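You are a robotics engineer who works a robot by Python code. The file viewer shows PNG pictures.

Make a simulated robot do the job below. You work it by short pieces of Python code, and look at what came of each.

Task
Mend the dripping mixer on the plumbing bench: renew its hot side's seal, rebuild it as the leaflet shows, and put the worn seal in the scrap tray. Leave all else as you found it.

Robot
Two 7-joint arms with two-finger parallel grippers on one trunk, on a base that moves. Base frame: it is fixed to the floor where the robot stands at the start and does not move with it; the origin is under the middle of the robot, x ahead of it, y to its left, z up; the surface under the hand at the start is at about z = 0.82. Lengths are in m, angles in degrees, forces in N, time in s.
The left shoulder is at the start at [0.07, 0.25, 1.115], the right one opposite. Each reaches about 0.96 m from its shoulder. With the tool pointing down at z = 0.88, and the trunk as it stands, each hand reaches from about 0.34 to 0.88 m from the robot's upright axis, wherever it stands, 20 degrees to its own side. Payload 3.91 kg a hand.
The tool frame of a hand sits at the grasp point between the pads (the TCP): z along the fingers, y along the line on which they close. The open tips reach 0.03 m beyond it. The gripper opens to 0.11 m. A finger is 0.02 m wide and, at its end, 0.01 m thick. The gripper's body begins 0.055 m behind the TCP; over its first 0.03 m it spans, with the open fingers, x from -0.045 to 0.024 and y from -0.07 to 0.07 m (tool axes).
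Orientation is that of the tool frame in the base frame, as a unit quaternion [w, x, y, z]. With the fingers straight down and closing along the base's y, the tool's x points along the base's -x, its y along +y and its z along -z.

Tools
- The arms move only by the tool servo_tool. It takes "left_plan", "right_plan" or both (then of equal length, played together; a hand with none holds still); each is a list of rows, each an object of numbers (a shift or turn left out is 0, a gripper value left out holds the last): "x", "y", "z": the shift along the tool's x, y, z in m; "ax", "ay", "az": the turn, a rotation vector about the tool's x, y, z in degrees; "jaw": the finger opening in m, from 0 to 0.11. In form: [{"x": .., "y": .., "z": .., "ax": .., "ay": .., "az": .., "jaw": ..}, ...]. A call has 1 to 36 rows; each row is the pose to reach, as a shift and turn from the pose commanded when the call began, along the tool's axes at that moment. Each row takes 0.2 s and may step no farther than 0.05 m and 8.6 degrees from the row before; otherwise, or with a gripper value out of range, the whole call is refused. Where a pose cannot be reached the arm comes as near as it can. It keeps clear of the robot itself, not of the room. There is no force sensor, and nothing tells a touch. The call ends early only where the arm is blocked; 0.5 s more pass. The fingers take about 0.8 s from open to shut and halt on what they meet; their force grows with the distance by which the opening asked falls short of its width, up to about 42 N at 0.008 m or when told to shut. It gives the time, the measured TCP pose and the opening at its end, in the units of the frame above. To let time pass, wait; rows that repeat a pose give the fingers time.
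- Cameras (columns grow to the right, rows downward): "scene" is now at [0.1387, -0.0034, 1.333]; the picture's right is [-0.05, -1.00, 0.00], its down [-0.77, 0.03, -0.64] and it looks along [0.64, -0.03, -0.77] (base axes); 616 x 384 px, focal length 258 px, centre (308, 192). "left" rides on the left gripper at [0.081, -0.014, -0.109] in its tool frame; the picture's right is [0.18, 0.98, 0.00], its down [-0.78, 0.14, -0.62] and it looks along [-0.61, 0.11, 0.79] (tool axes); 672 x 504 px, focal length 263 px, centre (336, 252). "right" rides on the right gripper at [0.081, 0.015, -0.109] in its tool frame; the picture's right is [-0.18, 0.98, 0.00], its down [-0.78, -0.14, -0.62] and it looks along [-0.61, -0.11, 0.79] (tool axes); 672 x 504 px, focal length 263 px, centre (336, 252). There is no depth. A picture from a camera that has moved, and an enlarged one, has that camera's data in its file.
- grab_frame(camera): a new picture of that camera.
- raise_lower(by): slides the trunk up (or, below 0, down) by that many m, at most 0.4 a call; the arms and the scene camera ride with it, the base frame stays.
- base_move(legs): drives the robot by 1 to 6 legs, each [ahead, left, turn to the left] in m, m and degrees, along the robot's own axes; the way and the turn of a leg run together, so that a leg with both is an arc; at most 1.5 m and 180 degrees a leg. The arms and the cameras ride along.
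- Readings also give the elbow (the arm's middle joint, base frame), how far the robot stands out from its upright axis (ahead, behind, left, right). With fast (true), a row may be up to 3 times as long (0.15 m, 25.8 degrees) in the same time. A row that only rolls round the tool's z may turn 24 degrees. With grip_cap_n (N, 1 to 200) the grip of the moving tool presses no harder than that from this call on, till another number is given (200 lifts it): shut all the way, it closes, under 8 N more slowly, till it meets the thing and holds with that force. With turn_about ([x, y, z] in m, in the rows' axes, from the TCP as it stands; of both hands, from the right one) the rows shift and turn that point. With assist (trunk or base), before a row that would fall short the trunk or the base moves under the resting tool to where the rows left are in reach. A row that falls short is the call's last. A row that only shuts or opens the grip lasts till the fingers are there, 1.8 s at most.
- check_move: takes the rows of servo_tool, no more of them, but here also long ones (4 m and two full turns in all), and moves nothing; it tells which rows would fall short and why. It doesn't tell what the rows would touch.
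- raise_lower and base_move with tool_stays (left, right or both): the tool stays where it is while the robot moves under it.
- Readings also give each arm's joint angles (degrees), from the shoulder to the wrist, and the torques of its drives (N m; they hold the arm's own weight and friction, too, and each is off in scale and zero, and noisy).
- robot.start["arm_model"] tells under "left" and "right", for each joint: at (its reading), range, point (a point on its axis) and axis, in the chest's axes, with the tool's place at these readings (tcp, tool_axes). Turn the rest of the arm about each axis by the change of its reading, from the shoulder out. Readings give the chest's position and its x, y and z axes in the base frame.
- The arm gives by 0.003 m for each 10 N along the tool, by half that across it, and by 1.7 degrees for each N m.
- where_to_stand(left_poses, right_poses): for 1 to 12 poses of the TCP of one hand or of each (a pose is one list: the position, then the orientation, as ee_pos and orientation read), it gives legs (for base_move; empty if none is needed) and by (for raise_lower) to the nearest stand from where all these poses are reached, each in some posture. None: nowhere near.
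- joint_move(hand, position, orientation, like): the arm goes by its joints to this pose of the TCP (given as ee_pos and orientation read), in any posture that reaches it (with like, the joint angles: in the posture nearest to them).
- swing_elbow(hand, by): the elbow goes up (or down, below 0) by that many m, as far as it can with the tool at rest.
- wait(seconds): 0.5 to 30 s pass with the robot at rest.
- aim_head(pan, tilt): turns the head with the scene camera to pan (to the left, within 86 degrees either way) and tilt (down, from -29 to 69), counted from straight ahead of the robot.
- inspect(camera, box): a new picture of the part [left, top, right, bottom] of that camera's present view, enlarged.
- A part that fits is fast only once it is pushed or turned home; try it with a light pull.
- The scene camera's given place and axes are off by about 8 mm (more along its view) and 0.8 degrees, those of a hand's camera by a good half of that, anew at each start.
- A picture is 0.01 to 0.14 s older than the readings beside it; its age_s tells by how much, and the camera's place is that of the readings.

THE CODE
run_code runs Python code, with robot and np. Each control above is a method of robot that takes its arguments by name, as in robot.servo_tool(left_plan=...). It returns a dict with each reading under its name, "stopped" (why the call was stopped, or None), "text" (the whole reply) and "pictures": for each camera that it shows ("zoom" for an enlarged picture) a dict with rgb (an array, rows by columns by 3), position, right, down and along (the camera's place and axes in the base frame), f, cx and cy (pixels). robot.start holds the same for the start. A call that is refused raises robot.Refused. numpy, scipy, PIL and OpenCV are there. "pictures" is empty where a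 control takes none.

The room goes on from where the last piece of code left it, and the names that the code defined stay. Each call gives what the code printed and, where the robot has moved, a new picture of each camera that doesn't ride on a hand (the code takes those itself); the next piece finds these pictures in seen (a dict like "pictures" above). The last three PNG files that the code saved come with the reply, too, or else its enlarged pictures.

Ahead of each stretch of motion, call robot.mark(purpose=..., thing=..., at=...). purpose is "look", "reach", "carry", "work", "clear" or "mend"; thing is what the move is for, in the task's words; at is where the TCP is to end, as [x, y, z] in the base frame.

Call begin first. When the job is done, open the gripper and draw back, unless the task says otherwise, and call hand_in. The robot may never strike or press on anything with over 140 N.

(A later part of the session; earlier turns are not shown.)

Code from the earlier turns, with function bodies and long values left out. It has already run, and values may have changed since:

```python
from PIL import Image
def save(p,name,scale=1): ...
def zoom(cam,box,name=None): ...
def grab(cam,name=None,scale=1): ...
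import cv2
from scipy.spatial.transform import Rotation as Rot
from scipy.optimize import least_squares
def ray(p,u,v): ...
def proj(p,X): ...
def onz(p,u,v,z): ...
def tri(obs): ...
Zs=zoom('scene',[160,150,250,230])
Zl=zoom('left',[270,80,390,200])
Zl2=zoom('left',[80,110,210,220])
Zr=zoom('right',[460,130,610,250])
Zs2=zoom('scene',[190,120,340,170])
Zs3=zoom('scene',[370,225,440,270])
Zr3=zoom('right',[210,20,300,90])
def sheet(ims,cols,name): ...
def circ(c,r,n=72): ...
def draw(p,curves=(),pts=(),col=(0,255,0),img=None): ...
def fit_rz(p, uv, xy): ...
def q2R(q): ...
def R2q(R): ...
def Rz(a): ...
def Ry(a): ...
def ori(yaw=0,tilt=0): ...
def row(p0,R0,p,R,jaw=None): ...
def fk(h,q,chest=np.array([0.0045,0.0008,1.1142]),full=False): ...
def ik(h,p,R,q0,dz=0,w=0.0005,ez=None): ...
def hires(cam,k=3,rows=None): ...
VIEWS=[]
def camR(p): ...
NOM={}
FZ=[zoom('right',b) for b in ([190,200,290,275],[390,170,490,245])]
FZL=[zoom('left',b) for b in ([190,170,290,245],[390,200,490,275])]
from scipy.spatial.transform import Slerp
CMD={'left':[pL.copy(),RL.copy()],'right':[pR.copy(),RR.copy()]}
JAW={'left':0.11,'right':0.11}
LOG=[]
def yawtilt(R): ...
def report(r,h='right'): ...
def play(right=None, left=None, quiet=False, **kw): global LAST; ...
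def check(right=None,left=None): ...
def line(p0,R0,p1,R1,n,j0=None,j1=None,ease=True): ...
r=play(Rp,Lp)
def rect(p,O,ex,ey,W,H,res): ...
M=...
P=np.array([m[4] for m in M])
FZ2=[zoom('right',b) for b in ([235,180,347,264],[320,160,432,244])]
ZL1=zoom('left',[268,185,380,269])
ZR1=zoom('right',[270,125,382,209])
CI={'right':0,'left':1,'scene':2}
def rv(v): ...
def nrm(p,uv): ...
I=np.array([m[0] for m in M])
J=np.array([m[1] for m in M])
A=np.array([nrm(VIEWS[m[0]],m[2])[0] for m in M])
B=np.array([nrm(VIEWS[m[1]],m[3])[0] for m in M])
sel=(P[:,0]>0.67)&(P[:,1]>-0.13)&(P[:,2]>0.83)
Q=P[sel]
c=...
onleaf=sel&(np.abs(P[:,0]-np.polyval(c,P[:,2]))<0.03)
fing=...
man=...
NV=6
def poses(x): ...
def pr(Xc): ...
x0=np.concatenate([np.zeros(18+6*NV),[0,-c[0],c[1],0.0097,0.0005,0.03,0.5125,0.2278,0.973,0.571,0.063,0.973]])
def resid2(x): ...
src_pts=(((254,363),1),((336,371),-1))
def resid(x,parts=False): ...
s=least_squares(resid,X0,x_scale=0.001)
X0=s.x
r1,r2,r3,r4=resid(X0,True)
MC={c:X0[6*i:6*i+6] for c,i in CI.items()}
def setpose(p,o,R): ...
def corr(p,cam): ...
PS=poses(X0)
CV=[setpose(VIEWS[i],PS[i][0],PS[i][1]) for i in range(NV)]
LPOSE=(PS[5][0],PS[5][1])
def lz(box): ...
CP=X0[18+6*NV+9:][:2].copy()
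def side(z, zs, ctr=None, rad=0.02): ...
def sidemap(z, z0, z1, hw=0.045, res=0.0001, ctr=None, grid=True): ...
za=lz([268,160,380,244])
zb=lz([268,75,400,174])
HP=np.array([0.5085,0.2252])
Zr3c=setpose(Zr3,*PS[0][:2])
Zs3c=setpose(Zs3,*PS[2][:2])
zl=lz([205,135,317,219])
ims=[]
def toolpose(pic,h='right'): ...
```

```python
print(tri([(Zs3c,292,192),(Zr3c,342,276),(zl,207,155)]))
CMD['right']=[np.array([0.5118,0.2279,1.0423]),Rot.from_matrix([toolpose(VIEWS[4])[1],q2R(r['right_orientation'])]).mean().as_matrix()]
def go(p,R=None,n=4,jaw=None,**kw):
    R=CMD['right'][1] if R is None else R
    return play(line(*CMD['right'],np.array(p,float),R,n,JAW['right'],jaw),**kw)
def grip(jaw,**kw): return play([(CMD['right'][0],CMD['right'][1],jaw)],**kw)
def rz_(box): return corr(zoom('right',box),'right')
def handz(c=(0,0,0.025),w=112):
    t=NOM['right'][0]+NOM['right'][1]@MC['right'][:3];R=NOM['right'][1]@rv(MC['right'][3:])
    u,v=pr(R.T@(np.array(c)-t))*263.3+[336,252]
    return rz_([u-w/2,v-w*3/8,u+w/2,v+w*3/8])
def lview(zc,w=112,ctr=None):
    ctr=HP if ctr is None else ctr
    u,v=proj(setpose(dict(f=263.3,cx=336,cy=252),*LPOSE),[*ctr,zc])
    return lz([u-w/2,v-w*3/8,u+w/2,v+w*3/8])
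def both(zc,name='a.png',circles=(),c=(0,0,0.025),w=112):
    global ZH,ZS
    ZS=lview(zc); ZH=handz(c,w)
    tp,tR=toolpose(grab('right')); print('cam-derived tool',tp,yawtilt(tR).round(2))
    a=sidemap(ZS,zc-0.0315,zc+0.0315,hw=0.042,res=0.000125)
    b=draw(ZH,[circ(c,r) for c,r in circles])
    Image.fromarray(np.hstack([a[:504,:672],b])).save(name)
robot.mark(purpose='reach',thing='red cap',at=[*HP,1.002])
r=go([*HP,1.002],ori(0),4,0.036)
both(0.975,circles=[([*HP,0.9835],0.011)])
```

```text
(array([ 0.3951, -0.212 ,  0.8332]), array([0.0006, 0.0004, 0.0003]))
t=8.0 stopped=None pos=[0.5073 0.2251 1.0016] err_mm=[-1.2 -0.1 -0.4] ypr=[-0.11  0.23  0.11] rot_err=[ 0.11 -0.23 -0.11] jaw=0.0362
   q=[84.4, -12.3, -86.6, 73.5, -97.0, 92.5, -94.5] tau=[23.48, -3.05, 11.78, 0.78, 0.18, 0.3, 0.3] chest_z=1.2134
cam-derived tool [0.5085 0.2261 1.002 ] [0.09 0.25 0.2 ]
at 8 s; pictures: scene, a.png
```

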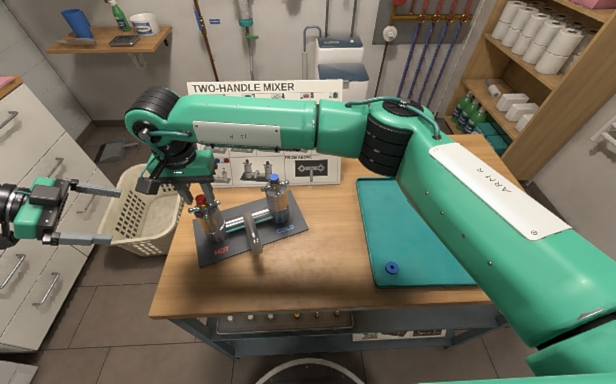

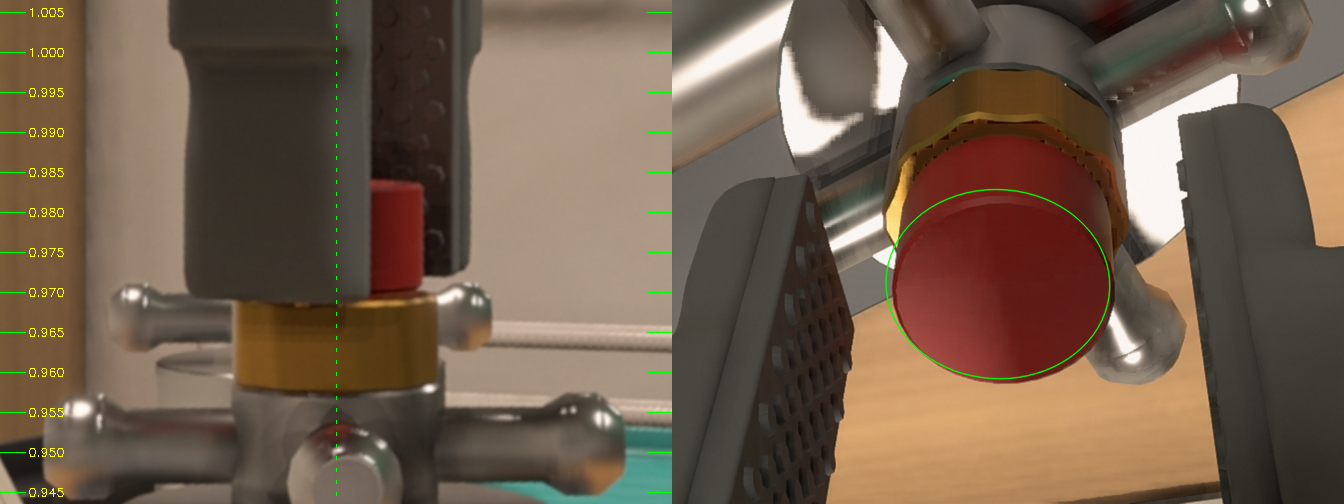

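```python
robot.mark(purpose='work',thing='red cap',at=[*HP,1.009])
r=grip(0.0,grip_cap_n=30)
r=go([*HP,1.009],None,3)
both(0.975)
```

```text
t=9.4 stopped=None pos=[0.5077 0.2248 1.0017] err_mm=[-0.8 -0.4 -0.3] ypr=[-0.11  0.11  0.  ] rot_err=[-0.   -0.11 -0.11] jaw=0.021
   q=[84.4, -12.4, -86.6, 73.2, -96.8, 92.6, -94.6] tau=[23.02, -3.73, 11.46, 1.02, 0.07, 0.17, 0.32] chest_z=1.2134
t=10.4 stopped=None pos=[0.5084 0.2244 1.0078] err_mm=[-0.1 -0.8 -1.2] ypr=[-0.11 -0.    0.  ] rot_err=[-0.   -0.   -0.11] jaw=0.021
   q=[85.0, -12.4, -86.2, 73.4, -96.3, 93.1, -94.5] tau=[23.2, -3.56, 11.43, 0.76, 0.11, 0.36, 0.33] chest_z=1.2134
cam-derived tool [0.5093 0.2254 1.009 ] [ 0.06  0.07 -0.04]
at 10 s; pictures: scene, a.png
```

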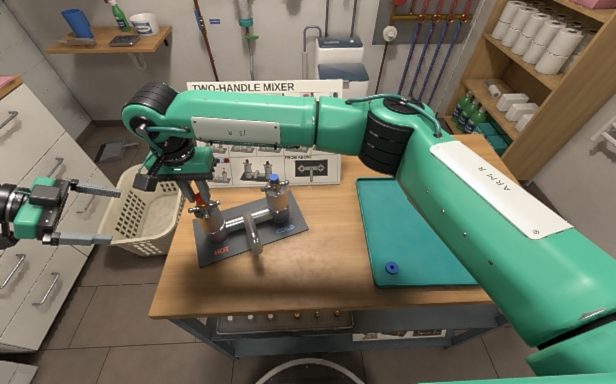

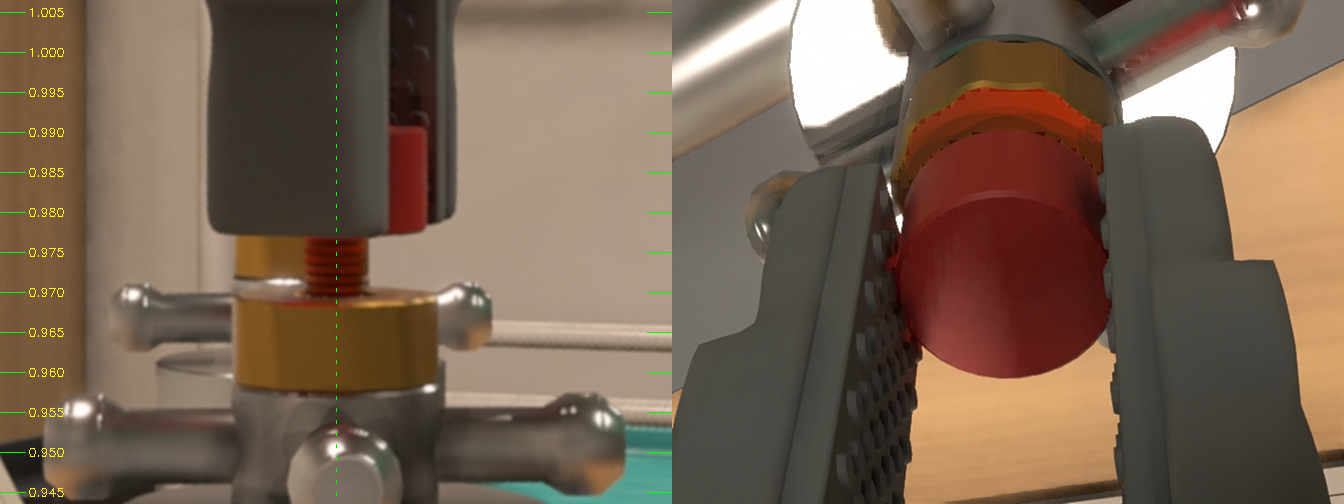

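```python
def path(wps,p0=None,R0=None,j0=None,vmax=0.045,acc=0.013,rmax=8.2):
    # wps: dicts p, R(optional), jaw(optional), r (corner radius), v (speed limit on the leg to it, m/row)
    p0=CMD['right'][0] if p0 is None else p0; R0=CMD['right'][1] if R0 is None else R0; j0=JAW['right'] if j0 is None else j0
    Ps=[np.array(p0,float)];Rs=[R0];Js=[j0]
    for w in wps: Ps.append(np.array(w['p'],float));Rs.append(w.get('R',Rs[-1]));Js.append(w.get('jaw',Js[-1]))
    n=len(wps);N=200;U=np.linspace(0,n,n*N+1)
    Ps=np.array(Ps);X=np.stack([np.interp(U,np.arange(n+1),Ps[:,k]) for k in range(3)],1)
    Ln=np.maximum(np.linalg.norm(np.diff(Ps,axis=0),axis=1),1e-6)
    for i in range(1,n):
        rr=wps[i-1].get('r',0)
        if rr>0:
            a=min(rr/Ln[i-1],wps[i-1].get('fa',0.5));b=min(rr/Ln[i],0.5)
            Pa=Ps[i]+(Ps[i-1]-Ps[i])*a;Pb=Ps[i]+(Ps[i+1]-Ps[i])*b
            k=(U>=i-a)&(U<=i+b);t=np.where(U[k]<i,0.5*(U[k]-(i-a))/a,0.5+0.5*(U[k]-i)/b)[:,None]
            X[k]=(1-t)**2*Pa+2*t*(1-t)*Ps[i]+t*t*Pb
    RR_=Slerp(np.arange(n+1),Rot.from_matrix(Rs))(U);JJ=np.interp(U,np.arange(n+1),Js)
    ds=np.linalg.norm(np.diff(X,axis=0),axis=1);dr=np.degrees((RR_[:-1].inv()*RR_[1:]).magnitude())
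    de=np.maximum(np.maximum(ds,dr/rmax*vmax),1e-9)
    vl=np.array([wps[min(int(u),n-1)].get('v',vmax) for u in U]);vl[0]=vl[-1]=0.001
    for i in range(1,len(U)): vl[i]=min(vl[i],np.sqrt(vl[i-1]**2+2*acc*de[i-1]))
    for i in range(len(U)-2,-1,-1): vl[i]=min(vl[i],np.sqrt(vl[i+1]**2+2*acc*de[i]))
    T=np.concatenate([[0],np.cumsum(de*2/(vl[1:]+vl[:-1]))]);m=int(np.ceil(T[-1]))
    u=np.interp(np.arange(1,m+1)*T[-1]/m,T,U)
    S=Slerp(U,RR_)
    use=any('jaw' in w for w in wps)
    return [(np.array([np.interp(a,U,X[:,k]) for k in range(3)]),S(min(a,U[-1])).as_matrix(),float(np.interp(a,U,JJ)) if use else None) for a in u]
def run(rows,**kw):
    for i in range(0,len(rows),36):
        ch=rows[i:i+36]; c=check(ch)
        if 'every row' not in c: print('CHECK:',c); return None
        r=play(ch,**kw)
        if r['stopped']: break
    return r
FLOOR=0.824
SPOT=dict(cap=(0.60,-0.39),nut=(0.53,-0.39),handle=(0.44,-0.40),shroud=(0.61,-0.31),ring=(0.525,-0.31),bonnet=(0.44,-0.305),cart=(0.61,-0.228),pink=(0.535,-0.228),white=(0.465,-0.228))
PUT={}
s_=SPOT['cap']; zp=FLOOR+0.0315-0.0003
rows=path([dict(p=[*HP,1.045],r=0.025,fa=0.7),dict(p=[0.54,-0.06,1.045],r=0.1),dict(p=[*s_,0.93],r=0.04),dict(p=[*s_,zp+0.008]),dict(p=[*s_,zp],v=0.005)])
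print(len(rows)); print(np.array([w[0] for w in rows]))
robot.mark(purpose='carry',thing='red cap',at=[*s_,zp])
r=run(rows)
ZH=handz(); save(ZH,'a.png'); print(toolpose(grab('right'))[0])
```

```text
21
[[ 0.5085  0.2252  1.0164]
 [ 0.5089  0.2213  1.0359]
 [ 0.5122  0.1914  1.045 ]
 [ 0.517   0.1481  1.045 ]
 [ 0.5219  0.1037  1.045 ]
 [ 0.5268  0.0593  1.045 ]
 [ 0.5318  0.015   1.0445]
 [ 0.5374 -0.0292  1.0411]
 [ 0.5436 -0.0729  1.0343]
 [ 0.5504 -0.1158  1.0242]
 [ 0.5578 -0.1578  1.0109]
 [ 0.5653 -0.1994  0.9964]
 [ 0.5729 -0.2409  0.982 ]
 [ 0.5804 -0.2825  0.9675]
 [ 0.588  -0.324   0.953 ]
 [ 0.5955 -0.3652  0.9375]
 [ 0.5998 -0.389   0.9071]
 [ 0.6    -0.39    0.8797]
 [ 0.6    -0.39    0.865 ]
 [ 0.6    -0.39    0.8595]
 [ 0.6    -0.39    0.8552]]
t=15.0 stopped=None pos=[ 0.5986 -0.3908  0.8542] err_mm=[-1.4 -0.8 -1. ] ypr=[-0.11  0.11  0.  ] rot_err=[-0.   -0.11 -0.11] jaw=0.021
   q=[69.4, 57.7, -86.3, 90.8, -101.5, 76.3, -145.8] tau=[17.08, 2.5, 9.85, 1.7, 0.14, 0.24, 0.4] chest_z=1.2151
[ 0.598  -0.3917  0.8554]
at 15 s; pictures: scene, a.png
```

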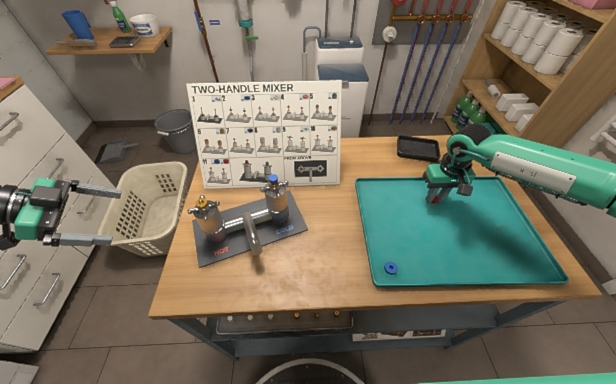

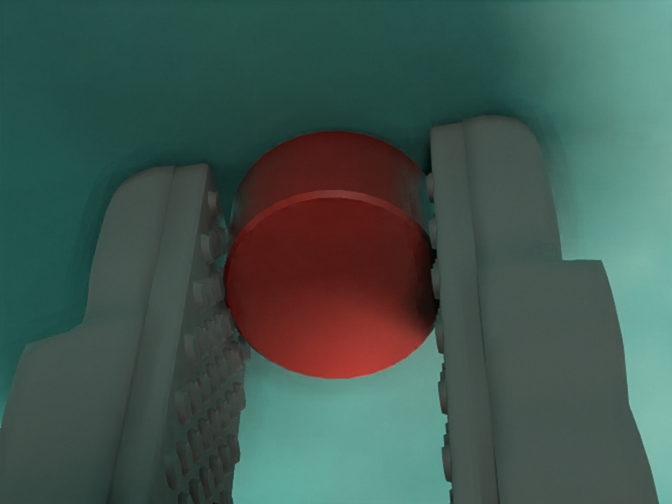

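```python
ZH0=ZH
robot.mark(purpose='clear',thing='red cap',at=[*s_,zp])
PUT['cap']=dict(p=CMD['right'][0].copy(),R=CMD['right'][1].copy(),pic=ZH0,w=0.021)
r=grip(0.04)
ZH=handz(); ZS=lview(0.965)
PUT['cap']['pic_open']=ZH
Image.fromarray(np.hstack([sidemap(ZS,0.9335,0.9965,hw=0.042,res=0.000125)[:504,:672],ZH['rgb']])).save('a.png')
zs=corr(zoom('scene',[380,125,460,175]),'scene'); save(zs,'b.png')
```

```text
t=15.6 stopped=None pos=[ 0.5988 -0.3905  0.8539] err_mm=[-1.2 -0.5 -1.3] ypr=[-0.11  0.11  0.  ] rot_err=[-0.   -0.11 -0.11] jaw=0.0401
   q=[69.4, 57.6, -86.3, 90.8, -101.4, 76.4, -145.7] tau=[17.79, 3.45, 9.87, 1.64, 0.22, 0.29, 0.35] chest_z=1.215
at 16 s; pictures: scene, a.png, b.png
```

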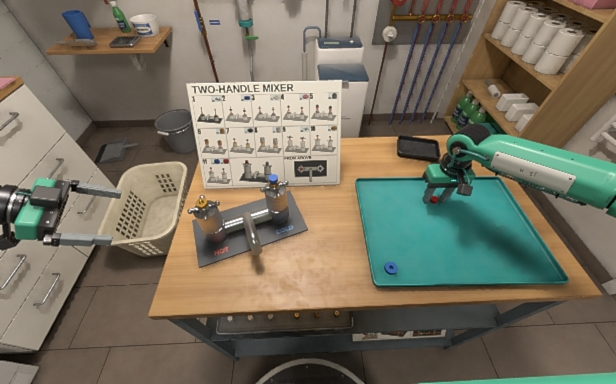

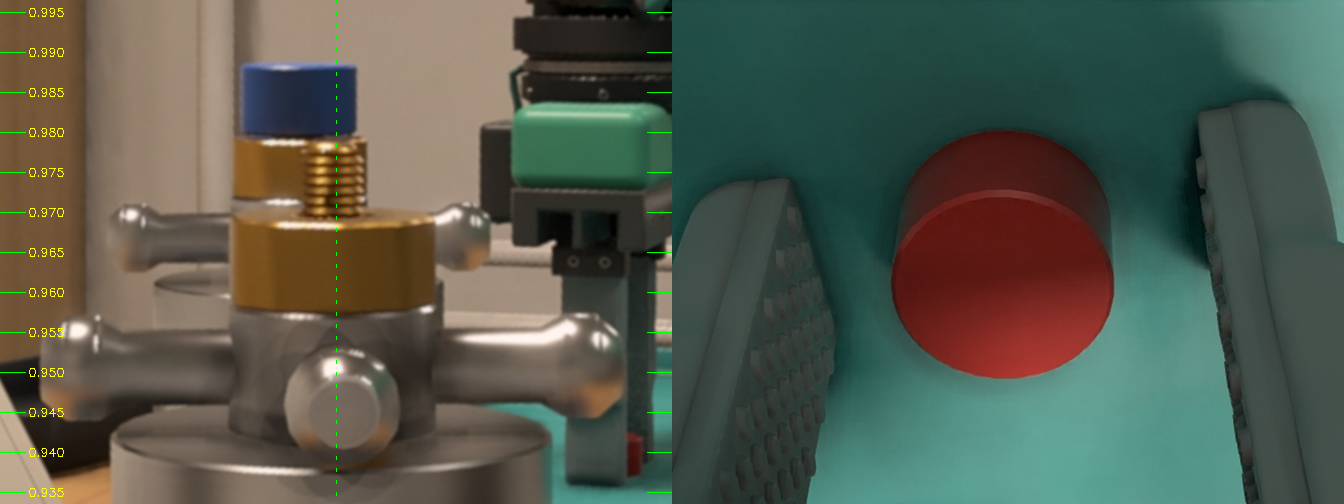

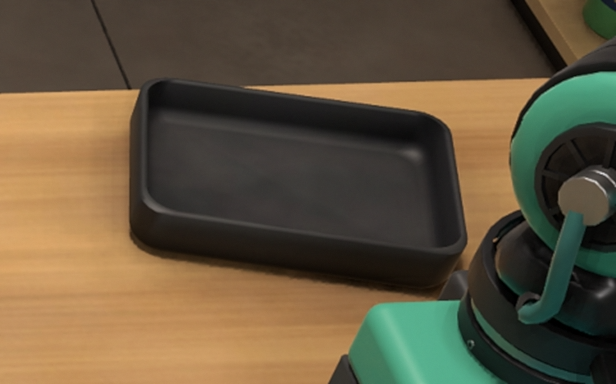

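```python
ZN=0.9915
rows=path([dict(p=[*s_,0.90],r=0.02),dict(p=[0.54,-0.08,1.04],R=ori(-115),r=0.1),dict(p=[*HP,1.045],R=ori(-232),r=0.025,jaw=0.042),dict(p=[*HP,ZN+0.012],R=ori(-240)),dict(p=[*HP,ZN],v=0.008)])
print(len(rows)); print(np.array([w[0] for w in rows])[-14:])
robot.mark(purpose='reach',thing='brass nut',at=[*HP,ZN])
print(check(rows[:36]))
```

```text
35
[[0.5284 0.0319 1.0418]
 [0.5263 0.0532 1.0422]
 [0.5241 0.0744 1.0425]
 [0.5219 0.0957 1.0429]
 [0.5197 0.1169 1.0432]
 [0.5175 0.1382 1.0436]
 [0.5153 0.1594 1.0439]
 [0.5131 0.1807 1.0443]
 [0.5109 0.2019 1.0446]
 [0.5093 0.2173 1.0409]
 [0.5085 0.2252 1.0224]
 [0.5085 0.2252 1.0058]
 [0.5085 0.2252 0.9976]
 [0.5085 0.2252 0.9915]]
right hand would fall short: row 25, 26, 27, 28, 29, 30, 31, 32, 33, 34, 35 (row 25: joint 7 at its end (1 is at the shoulder); short by 0.006 m and 99.0 degrees; another posture of the arm reaches the last pose; with assist the robot looks for a place from which the rows are in reach)
at 16 s; pictures: scene
```

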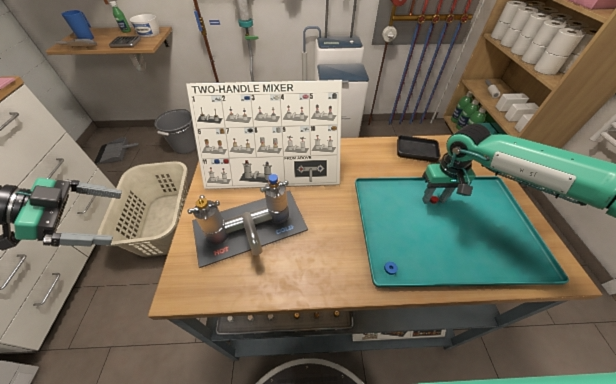

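```python
def mkrows(h,pl):
    out=[];prev=np.zeros(3)
    for w in pl:
        o=row(CMD[h][0],CMD[h][1],*w);a=np.array([o['ax'],o['ay'],o['az']]);n=np.linalg.norm(a)
        if n>1e-6:
            cands=[a/n*(n+360*k) for k in (-2,-1,0,1)]; a=min(cands,key=lambda c:np.linalg.norm(c-prev))
        o['ax'],o['ay'],o['az']=map(float,a);prev=a;out.append(o)
    return out
def check(right=None,left=None):
    return robot.check_move(**{h+'_plan':mkrows(h,pl) for h,pl in (('right',right),('left',left)) if pl is not None})['text']
def play(right=None,left=None,quiet=False,**kw):
    global LAST
    r=robot.servo_tool(**{h+'_plan':mkrows(h,pl) for h,pl in (('right',right),('left',left)) if pl is not None},**kw); LAST=r; LOG.append({k:v for k,v in r.items() if k!='pictures'})
    for h,pl in (('right',right),('left',left)):
        if pl is not None:
            CMD[h]=[np.array(pl[-1][0],float),pl[-1][1].copy()]
            js=[w[2] for w in pl if w[2] is not None]
            if js: JAW[h]=js[-1]
            if not quiet or r['stopped']: report(r,h)
    if r['stopped'] or 'short' in r['text']: print('TEXT:',r['text'][:600])
    return r
print(check(rows))
r=run(rows)
if r: both(0.968,circles=[([*HP,0.9695],0.013),([*HP,0.979],0.004)])
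```

```text
every row is in reach
t=23.1 stopped=None pos=[0.5082 0.2245 0.9903] err_mm=[-0.3 -0.7 -1.2] ypr=[119.9   -0.06   0.1 ] rot_err=[-0.1   0.06 -0.1 ] jaw=0.041
   q=[80.0, -12.4, -83.7, 73.2, -101.9, 95.0, 144.7] tau=[22.69, -5.08, 11.09, 1.65, 0.04, 0.22, 0.26] chest_z=1.2183
cam-derived tool [0.5068 0.2242 0.9916] [120.04   0.07   0.15]
at 23 s; pictures: scene, a.png
```

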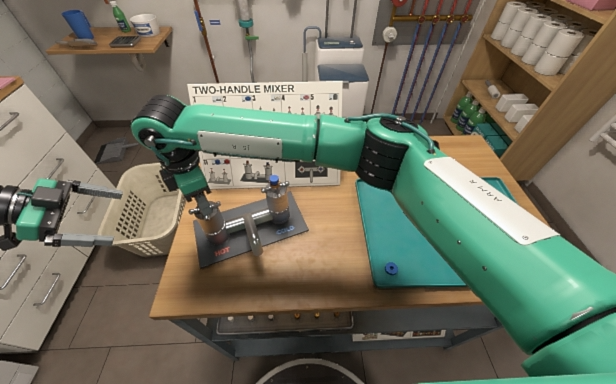

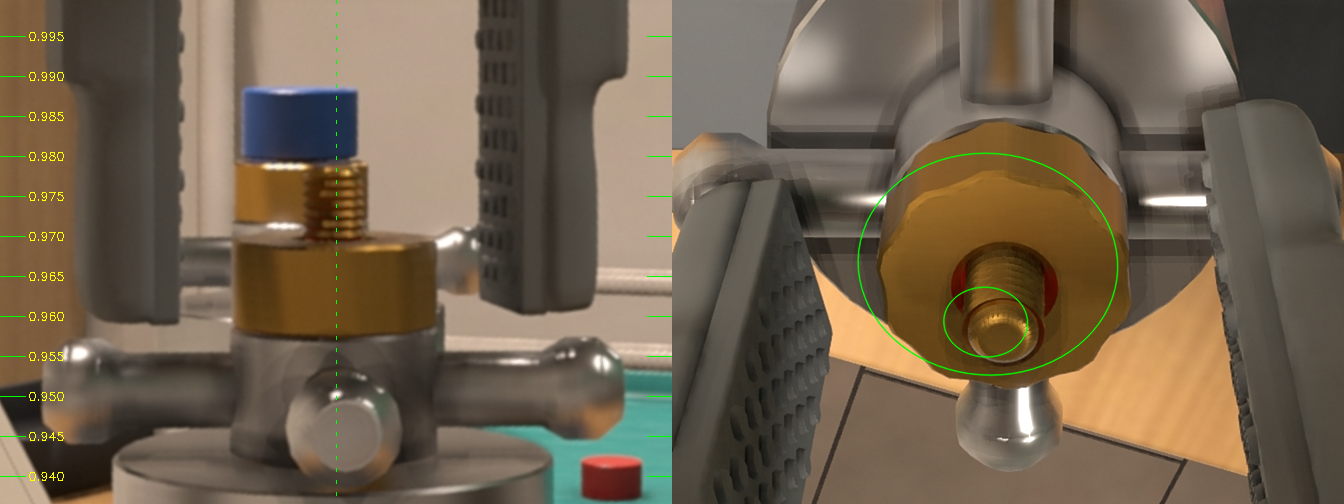

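```python
YAW=-240
def spin(y0,y1,dz=0,step=23.0,first=None,**kw):
    p=CMD['right'][0].copy(); n=int(np.ceil(abs(y1-y0)/step)); 
    rows=[(p+np.array([0,0,dz*i/n]),ori(y0+(y1-y0)*i/n),None) for i in range(1,n+1)]
    return play(rows,**kw)
robot.mark(purpose='work',thing='brass nut',at=[*HP,ZN])
r=grip(0.0,grip_cap_n=200)
r=spin(-240,-216,step=8)
both(0.968)
```

```text
t=23.6 stopped=None pos=[0.5084 0.2251 0.9903] err_mm=[-0.1 -0.1 -1.2] ypr=[119.84  -0.08  -0.31] rot_err=[ 0.08 -0.31 -0.16] jaw=0.0244
   q=[80.1, -12.4, -83.9, 73.4, -102.2, 94.9, 144.9] tau=[22.67, -3.96, 11.15, 2.32, 0.07, 0.39, 0.37] chest_z=1.2182
t=24.6 stopped=None pos=[0.5088 0.2253 0.9904] err_mm=[ 0.3  0.1 -1.1] ypr=[143.53  -0.15  -0.29] rot_err=[ 0.15 -0.29 -0.47] jaw=0.0244
   q=[81.1, -12.4, -85.1, 73.3, -100.8, 93.7, 121.4] tau=[23.25, -4.17, 11.14, 1.52, 0.1, 0.19, 0.21] chest_z=1.2182
cam-derived tool [0.5069 0.2252 0.9903] [143.54  -0.25  -0.27]
at 25 s; pictures: scene, a.png
```

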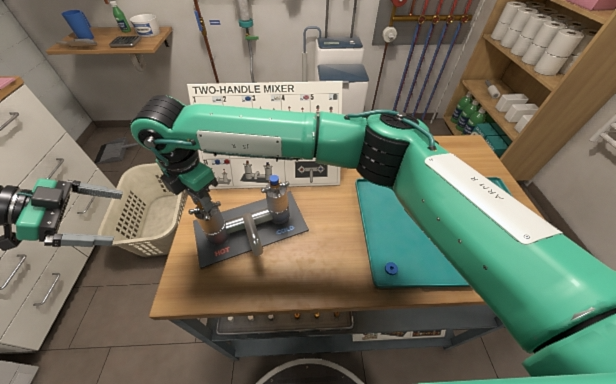

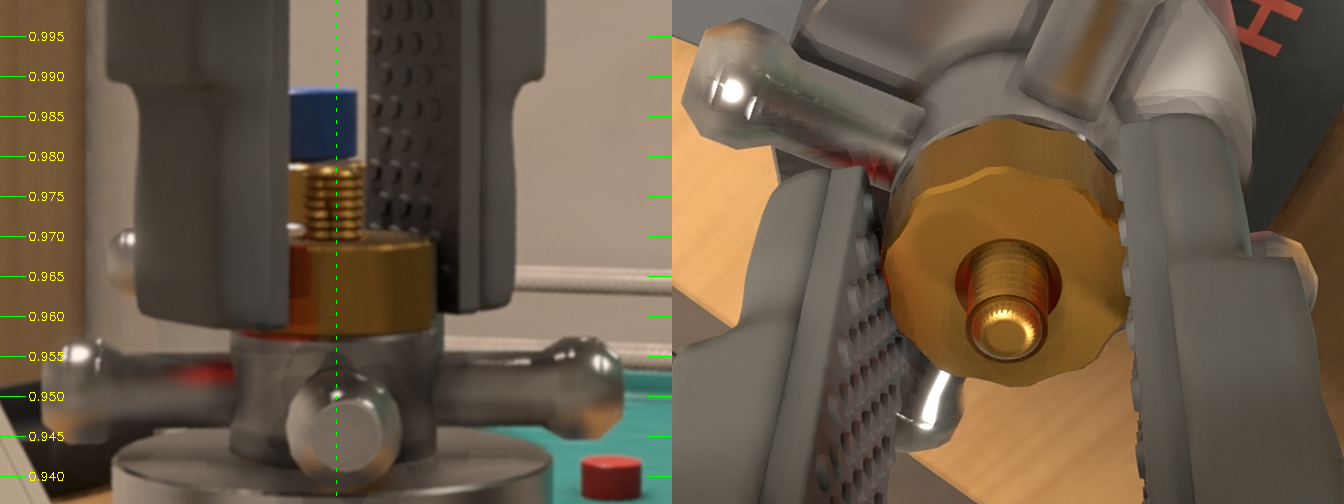

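```python
r=spin(-216,60,dz=0.002)
both(0.968)
```

```text
t=27.5 stopped=None pos=[0.5075 0.225  0.9916] err_mm=[-1.  -0.2 -1.9] ypr=[60.1   0.17  0.3 ] rot_err=[0.3  0.17 0.1 ] jaw=0.0244
   q=[87.8, -12.1, -91.9, 73.5, -91.7, 87.6, -154.6] tau=[25.31, -0.92, 12.45, -0.73, -0.61, 0.0, 0.31] chest_z=1.2129
cam-derived tool [0.5069 0.225  0.9916] [60.38  0.06  0.24]
at 27 s; pictures: scene, a.png
```

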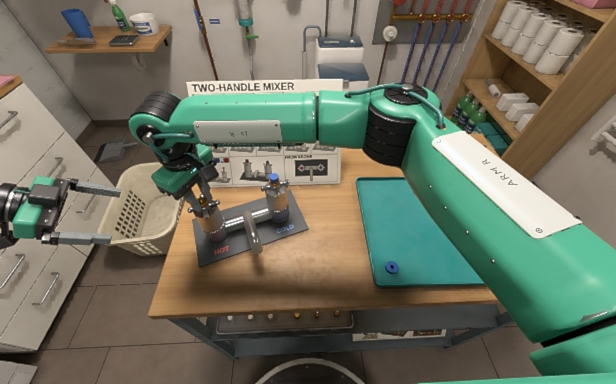

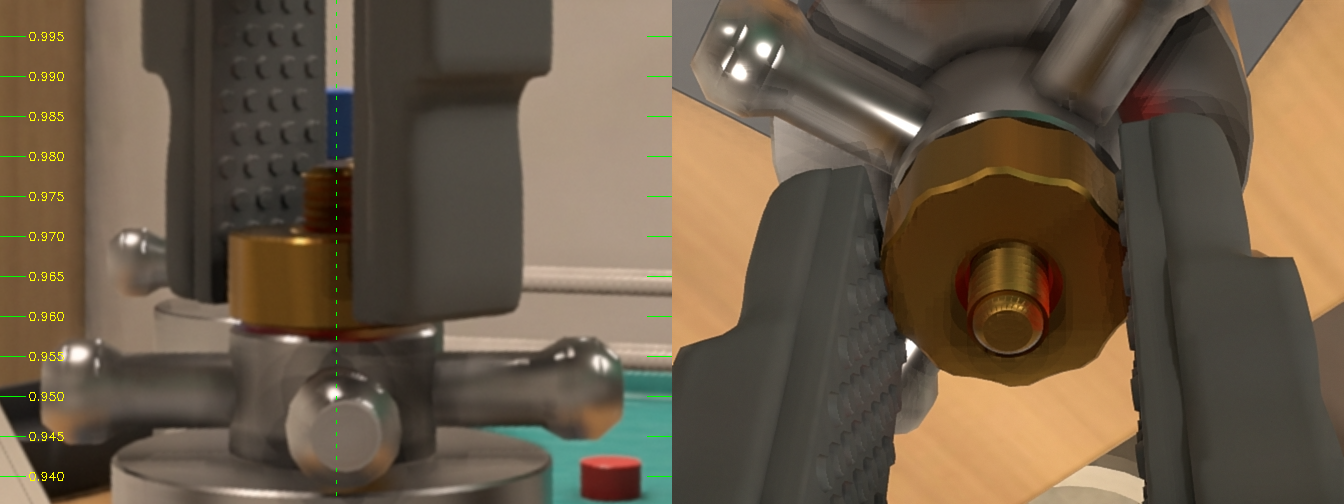

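```python
r=go(CMD['right'][0]+[0,0,0.003],None,2)
both(0.968)
```

```text
t=28.1 stopped=None pos=[0.5075 0.225  0.9916] err_mm=[-1.  -0.2 -4.9] ypr=[60.26  0.12  0.2 ] rot_err=[0.2  0.11 0.26] jaw=0.0244
   q=[87.9, -12.0, -91.9, 73.7, -91.7, 87.6, -154.5] tau=[29.46, -0.66, 16.04, -0.72, -0.67, 0.24, 0.36] chest_z=1.2117
cam-derived tool [0.5069 0.2251 0.9916] [60.42  0.03  0.2 ]
at 28 s; pictures: scene, a.png
```

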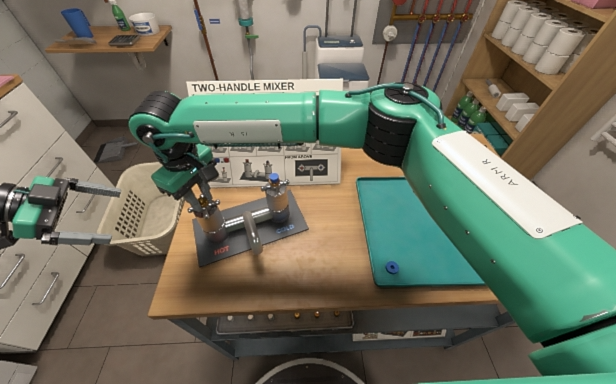

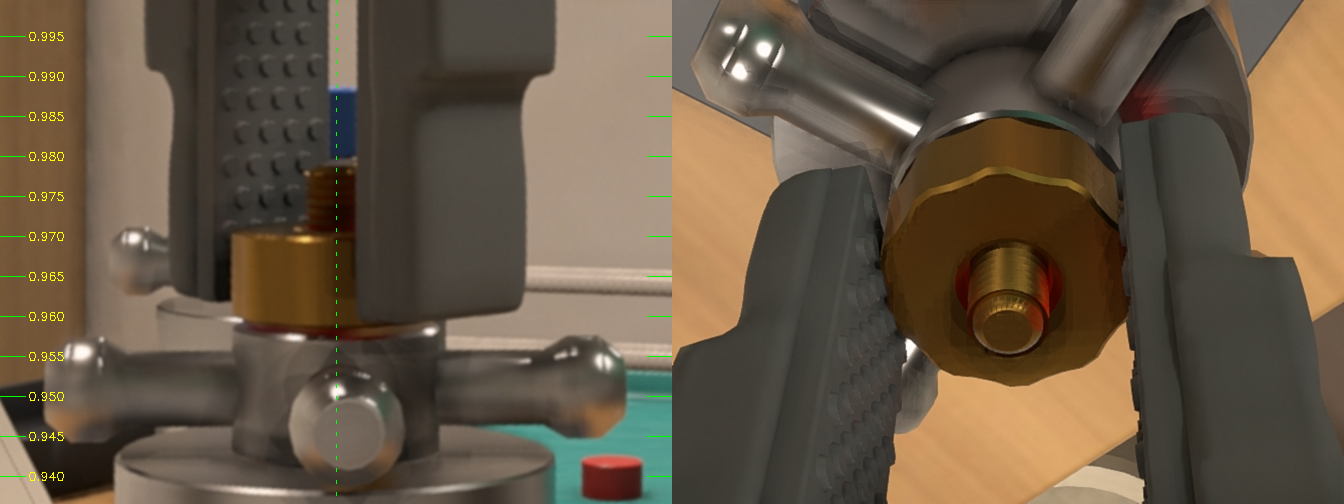

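```python
def rewind(y0,y1,p,jaw):
    rows=[(np.array(p),ori(y0),None),(np.array(p),ori(y0),jaw)]
    n=int(np.ceil(abs(y1-y0)/23.5))
    rows+=[(np.array(p),ori(y0+(y1-y0)*i/n),None) for i in range(1,n+1)]
    rows+=[(np.array(p),ori(y1),None),(np.array(p),ori(y1),0.0)]
    return play(rows)
r=rewind(60,-240,[*HP,ZN+0.001],0.036)
r=spin(-240,60,dz=0.003)
both(0.968)
```

```text
t=32.3 stopped=None pos=[0.5083 0.2254 0.9917] err_mm=[-0.2  0.2 -0.8] ypr=[119.59  -0.06   0.1 ] rot_err=[-0.1   0.06 -0.41] jaw=0.0247
   q=[81.9, -12.5, -84.7, 73.0, -99.8, 94.4, 145.2] tau=[23.16, -4.44, 11.46, 1.21, -0.08, 0.19, 0.3] chest_z=1.2131
t=35.5 stopped=None pos=[0.5088 0.2245 0.9944] err_mm=[ 0.3 -0.7 -1.1] ypr=[59.75 -0.1   0.06] rot_err=[-0.06  0.1  -0.25] jaw=0.0247
   q=[87.6, -12.2, -91.8, 73.3, -91.9, 87.9, -154.2] tau=[25.74, -1.5, 13.28, -0.54, -0.51, 0.01, 0.27] chest_z=1.2152
cam-derived tool [0.507  0.2255 0.9942] [59.96  0.07  0.17]
at 36 s; pictures: scene, a.png
```

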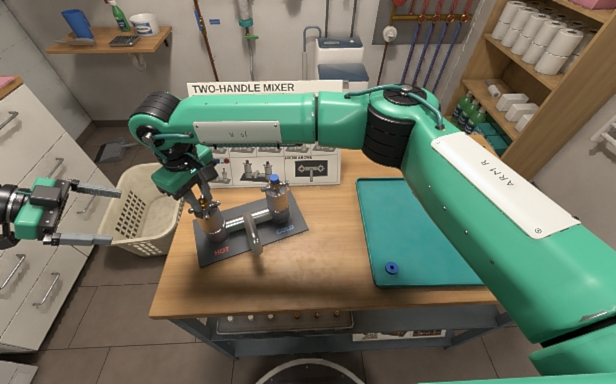

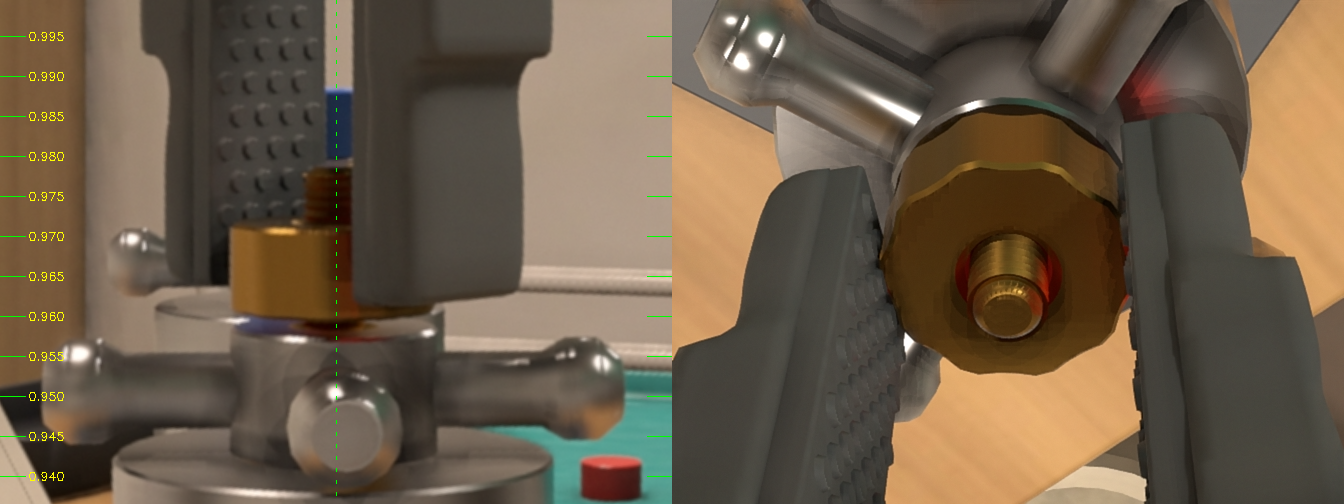

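```python
r=rewind(60,-240,[*HP,ZN+0.0015],0.036)
r=spin(-240,0,dz=0.003)
both(0.968)
```

```text
t=39.7 stopped=None pos=[0.5087 0.2254 0.9918] err_mm=[ 0.2  0.2 -1.2] ypr=[119.49  -0.1   -0.06] rot_err=[-0.06 -0.1  -0.51] jaw=0.0241
   q=[81.6, -12.5, -84.7, 73.2, -100.2, 94.3, 145.5] tau=[22.77, -3.89, 11.2, 2.25, 0.2, 0.38, 0.31] chest_z=1.2148
t=42.3 stopped=None pos=[0.5094 0.2249 0.992 ] err_mm=[ 0.9 -0.3 -4. ] ypr=[-0.   -0.23 -0.11] rot_err=[-0.11  0.23  0.  ] jaw=0.0241
   q=[86.5, -12.2, -90.6, 73.2, -93.4, 89.0, -94.5] tau=[25.97, -0.79, 12.77, -0.12, -0.49, 0.44, 0.26] chest_z=1.2166
cam-derived tool [0.5089 0.2257 0.9945] [ 0.02 -0.01  0.08]
at 42 s; pictures: scene, a.png
```

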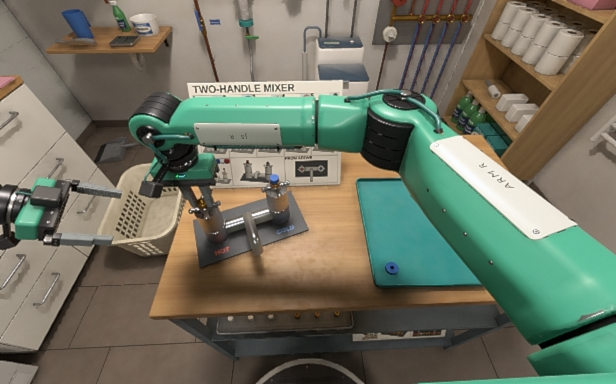

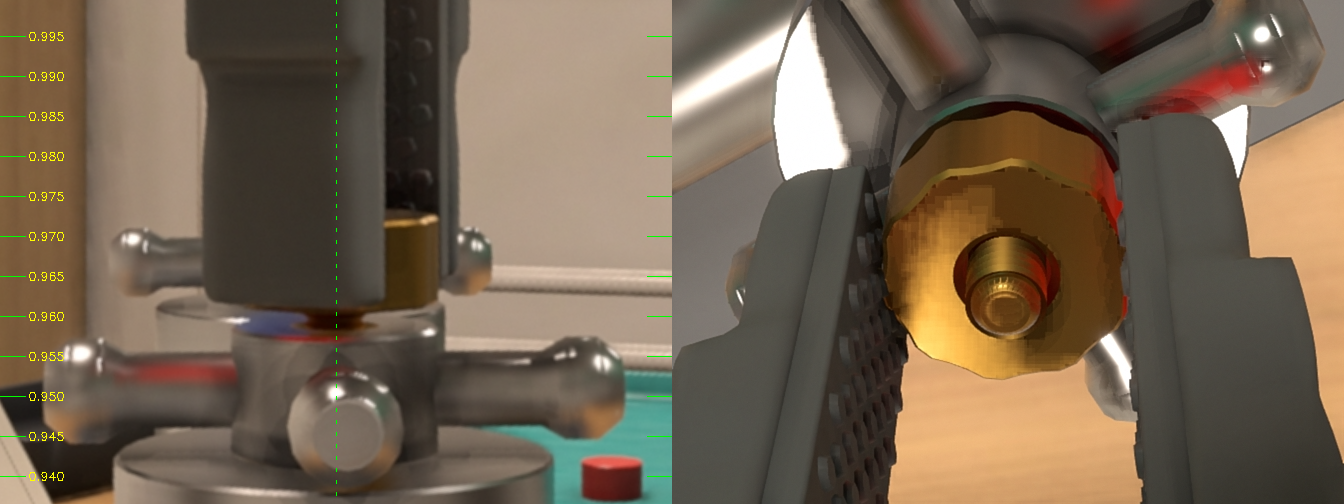

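```python
def jac(q,h='right'):
    p0,R0=fk(h,q);Jm=np.zeros((6,7))
    for i in range(7):
        d=np.zeros(7);d[i]=0.01;p,R=fk(h,np.array(q)+d)
        Jm[:3,i]=(p-p0)/np.radians(0.01);Jm[3:,i]=Rot.from_matrix(R@R0.T).as_rotvec()/np.radians(0.01)
    return Jm
TAU0=np.array([23.1,-3.5,11.4,1.1,0.1,0.28,0.31])
def force(r,tau0=None):
    Jm=jac(r['right_joint angles']);dt=np.array(r['right_joint torques'])-(TAU0 if tau0 is None else tau0)
    w=1/np.array([0.4,0.6,0.3,0.4,0.08,0.08,0.05])
    F=np.linalg.lstsq((Jm[:3].T)*w[:,None],dt*w,rcond=None)[0]
    return F.round(1),round(dt[6],2)
for l in LOG[-9:]: print(l['clock'],force(l))
r=spin(0,72,dz=0.0005); print(force(r))
both(0.968)
```

```text
23.1 (array([-0.2,  0.6, -0.8]), np.float64(-0.05))
23.6 (array([-0.5, -0.4, -0.4]), np.float64(0.06))
24.6 (array([-0.1,  0.5, -0.2]), np.float64(-0.1))
27.5 (array([4.2, 0.9, 2.8]), np.float64(0.0))
28.1 (array([ 4.3, -0.4, 12.8]), np.float64(0.05))
32.3 (array([ 0.6,  0.6, -0. ]), np.float64(-0.01))
35.5 (array([3.6, 1. , 4.6]), np.float64(-0.04))
39.7 (array([-0.9, -0.4, -0.2]), np.float64(0.0))
42.3 (array([ 3.2, -1.3,  4.7]), np.float64(-0.05))
t=43.6 stopped=None pos=[0.5097 0.2244 0.9923] err_mm=[ 1.2 -0.8 -4.2] ypr=[71.93 -0.16 -0.03] rot_err=[-0.16  0.03 -0.07] jaw=0.0241
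   q=[87.6, -12.3, -91.9, 73.3, -92.1, 87.9, -166.2] tau=[25.16, -2.52, 14.16, 0.25, 0.04, 0.15, 0.28] chest_z=1.2161
(array([0.7, 0.6, 5.9]), np.float64(-0.03))
cam-derived tool [0.5083 0.2261 0.9956] [72.01 -0.11 -0.09]
at 44 s; pictures: scene, a.png
```

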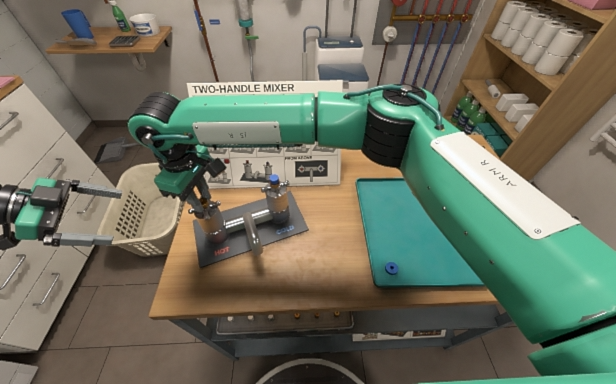

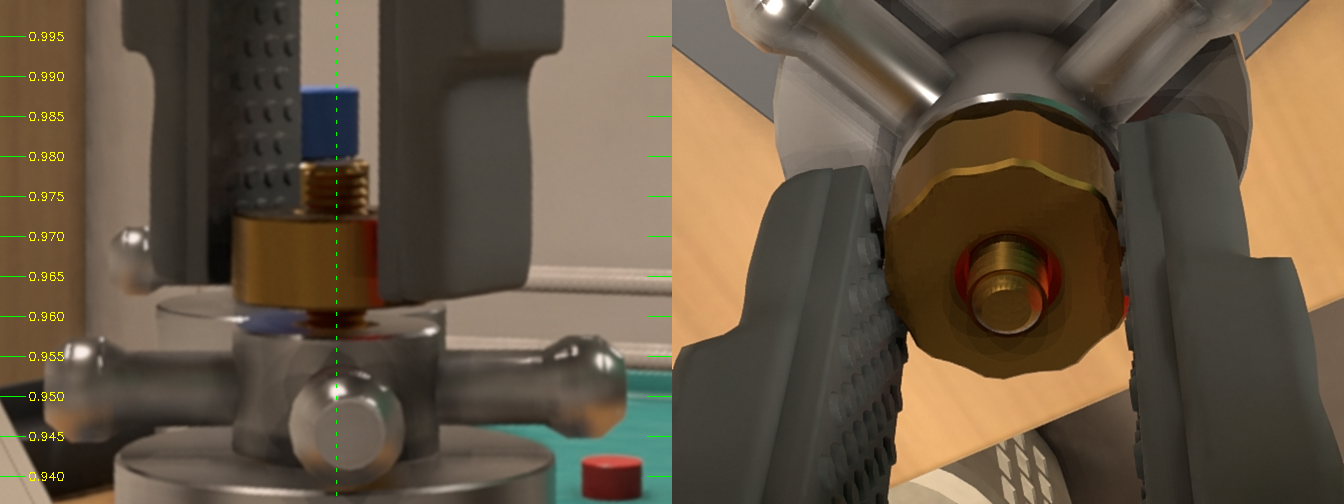

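```python
turned=912
for k in range(2):
    z=ZN+turned/360*0.0013-0.0005
    r=rewind(72,-258,[*HP,z],0.036)
    r=spin(-258,72,dz=0.003,step=23.6); turned+=330; F,_=force(r); print(turned,F)
    if F[2]<2.5: break
both(0.968)
```

```text
t=48.1 stopped=None pos=[0.5094 0.2253 0.9944] err_mm=[0.9 0.1 0.1] ypr=[101.45  -0.02  -0.16] rot_err=[ 0.02 -0.16 -0.55] jaw=0.0247
   q=[80.8, -12.5, -83.4, 73.5, -101.5, 95.4, 163.3] tau=[22.96, -4.61, 10.9, 2.61, 0.35, 0.35, 0.31] chest_z=1.2133
t=51.4 stopped=None pos=[0.5094 0.2251 0.9953] err_mm=[ 0.9 -0.1 -2. ] ypr=[71.77 -0.03  0.16] rot_err=[ 0.03  0.16 -0.23] jaw=0.0247
   q=[87.6, -12.2, -91.4, 73.2, -91.9, 88.2, -166.5] tau=[25.09, -0.76, 11.77, -0.42, -0.48, 0.11, 0.32] chest_z=1.2139
1242 [3.6 0.3 1.8]
cam-derived tool [0.507  0.226  0.9959] [72.05  0.05  0.2 ]
at 51 s; pictures: scene, a.png
```

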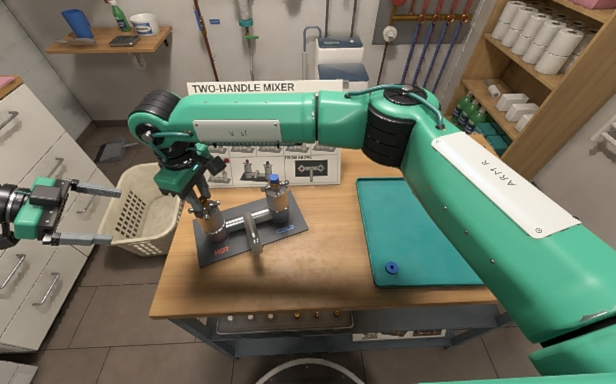

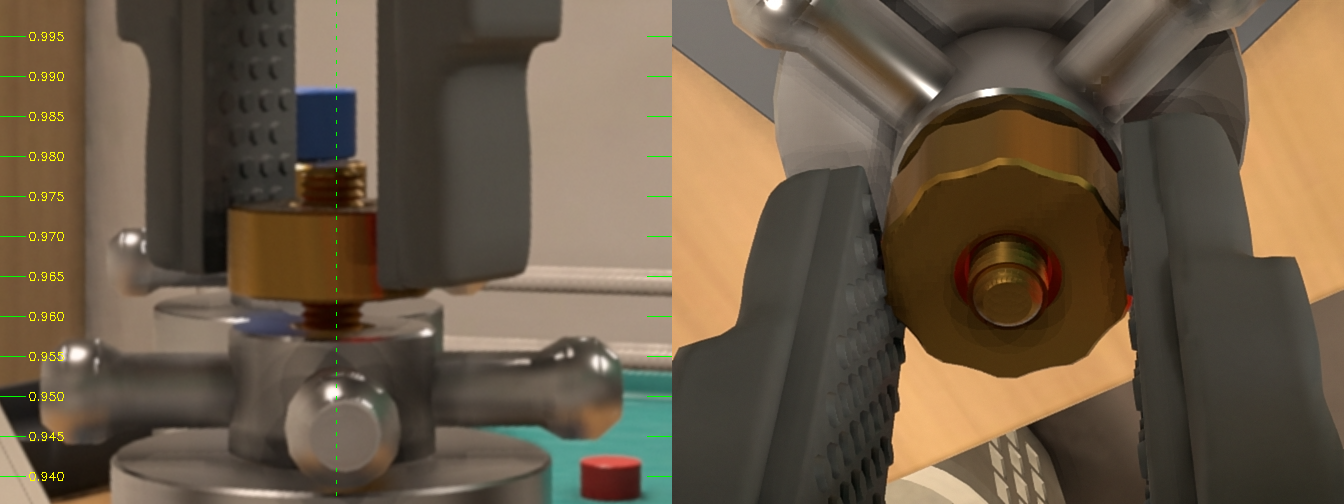

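```python
r=go(CMD['right'][0]+[0,0,0.002],None,2); print(force(r))
both(0.968)
```

```text
t=51.8 stopped=None pos=[0.5094 0.2251 0.9953] err_mm=[ 0.9 -0.1 -4. ] ypr=[71.86 -0.03  0.16] rot_err=[ 0.03  0.16 -0.14] jaw=0.0247
   q=[87.6, -12.2, -91.4, 73.3, -91.9, 88.2, -166.5] tau=[27.09, -0.54, 14.12, -0.54, -0.51, 0.27, 0.33] chest_z=1.2138
(array([ 3.6, -0.5,  7.6]), np.float64(0.02))
cam-derived tool [0.507  0.226  0.9959] [72.09  0.03  0.22]
at 52 s; pictures: scene, a.png
```

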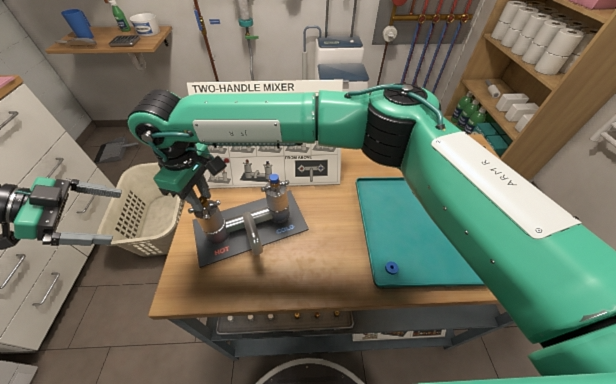

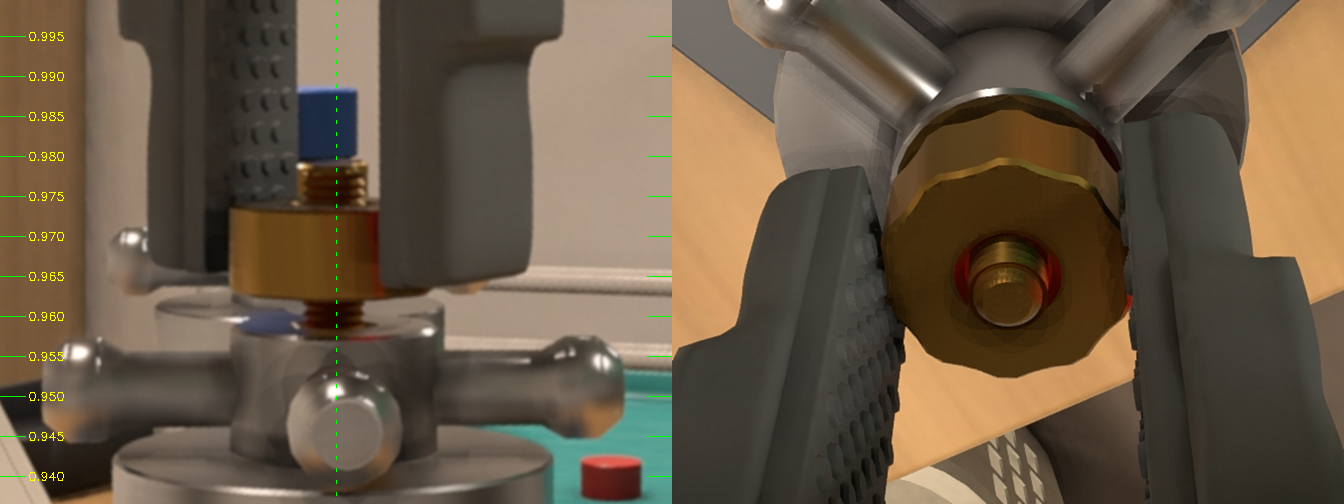

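```python
HC=np.array([0.5081,0.2252])
for k in range(3):
    z=ZN+turned/360*0.00125-0.0002
    r=rewind(72,-258,[*HC,z],0.036)
    r=spin(-258,72,dz=0.004,step=23.6); turned+=330; F,_=force(r); print(turned,F)
    if F[2]<3: break
both(0.968)
```

```text
t=56.3 stopped=None pos=[0.5086 0.2253 0.9944] err_mm=[ 0.5  0.1 -1.2] ypr=[101.77  -0.16   0.02] rot_err=[-0.16 -0.02 -0.23] jaw=0.0243
   q=[80.9, -12.7, -83.8, 73.1, -101.1, 95.1, 163.1] tau=[22.91, -4.55, 10.91, 2.74, 0.39, 0.37, 0.26] chest_z=1.2165
t=59.8 stopped=None pos=[0.5095 0.2247 0.998 ] err_mm=[ 1.4 -0.5 -1.6] ypr=[71.86  0.03 -0.16] rot_err=[-0.03 -0.16 -0.14] jaw=0.0242
   q=[88.2, -12.2, -91.6, 73.4, -91.6, 88.2, -166.3] tau=[23.46, -1.09, 10.64, -0.17, 0.11, 0.84, 0.32] chest_z=1.2128
1572 [ 0.4 -3.2  0.1]
cam-derived tool [0.5075 0.2252 0.9986] [72.01 -0.05 -0.09]
at 60 s; pictures: scene, a.png
```

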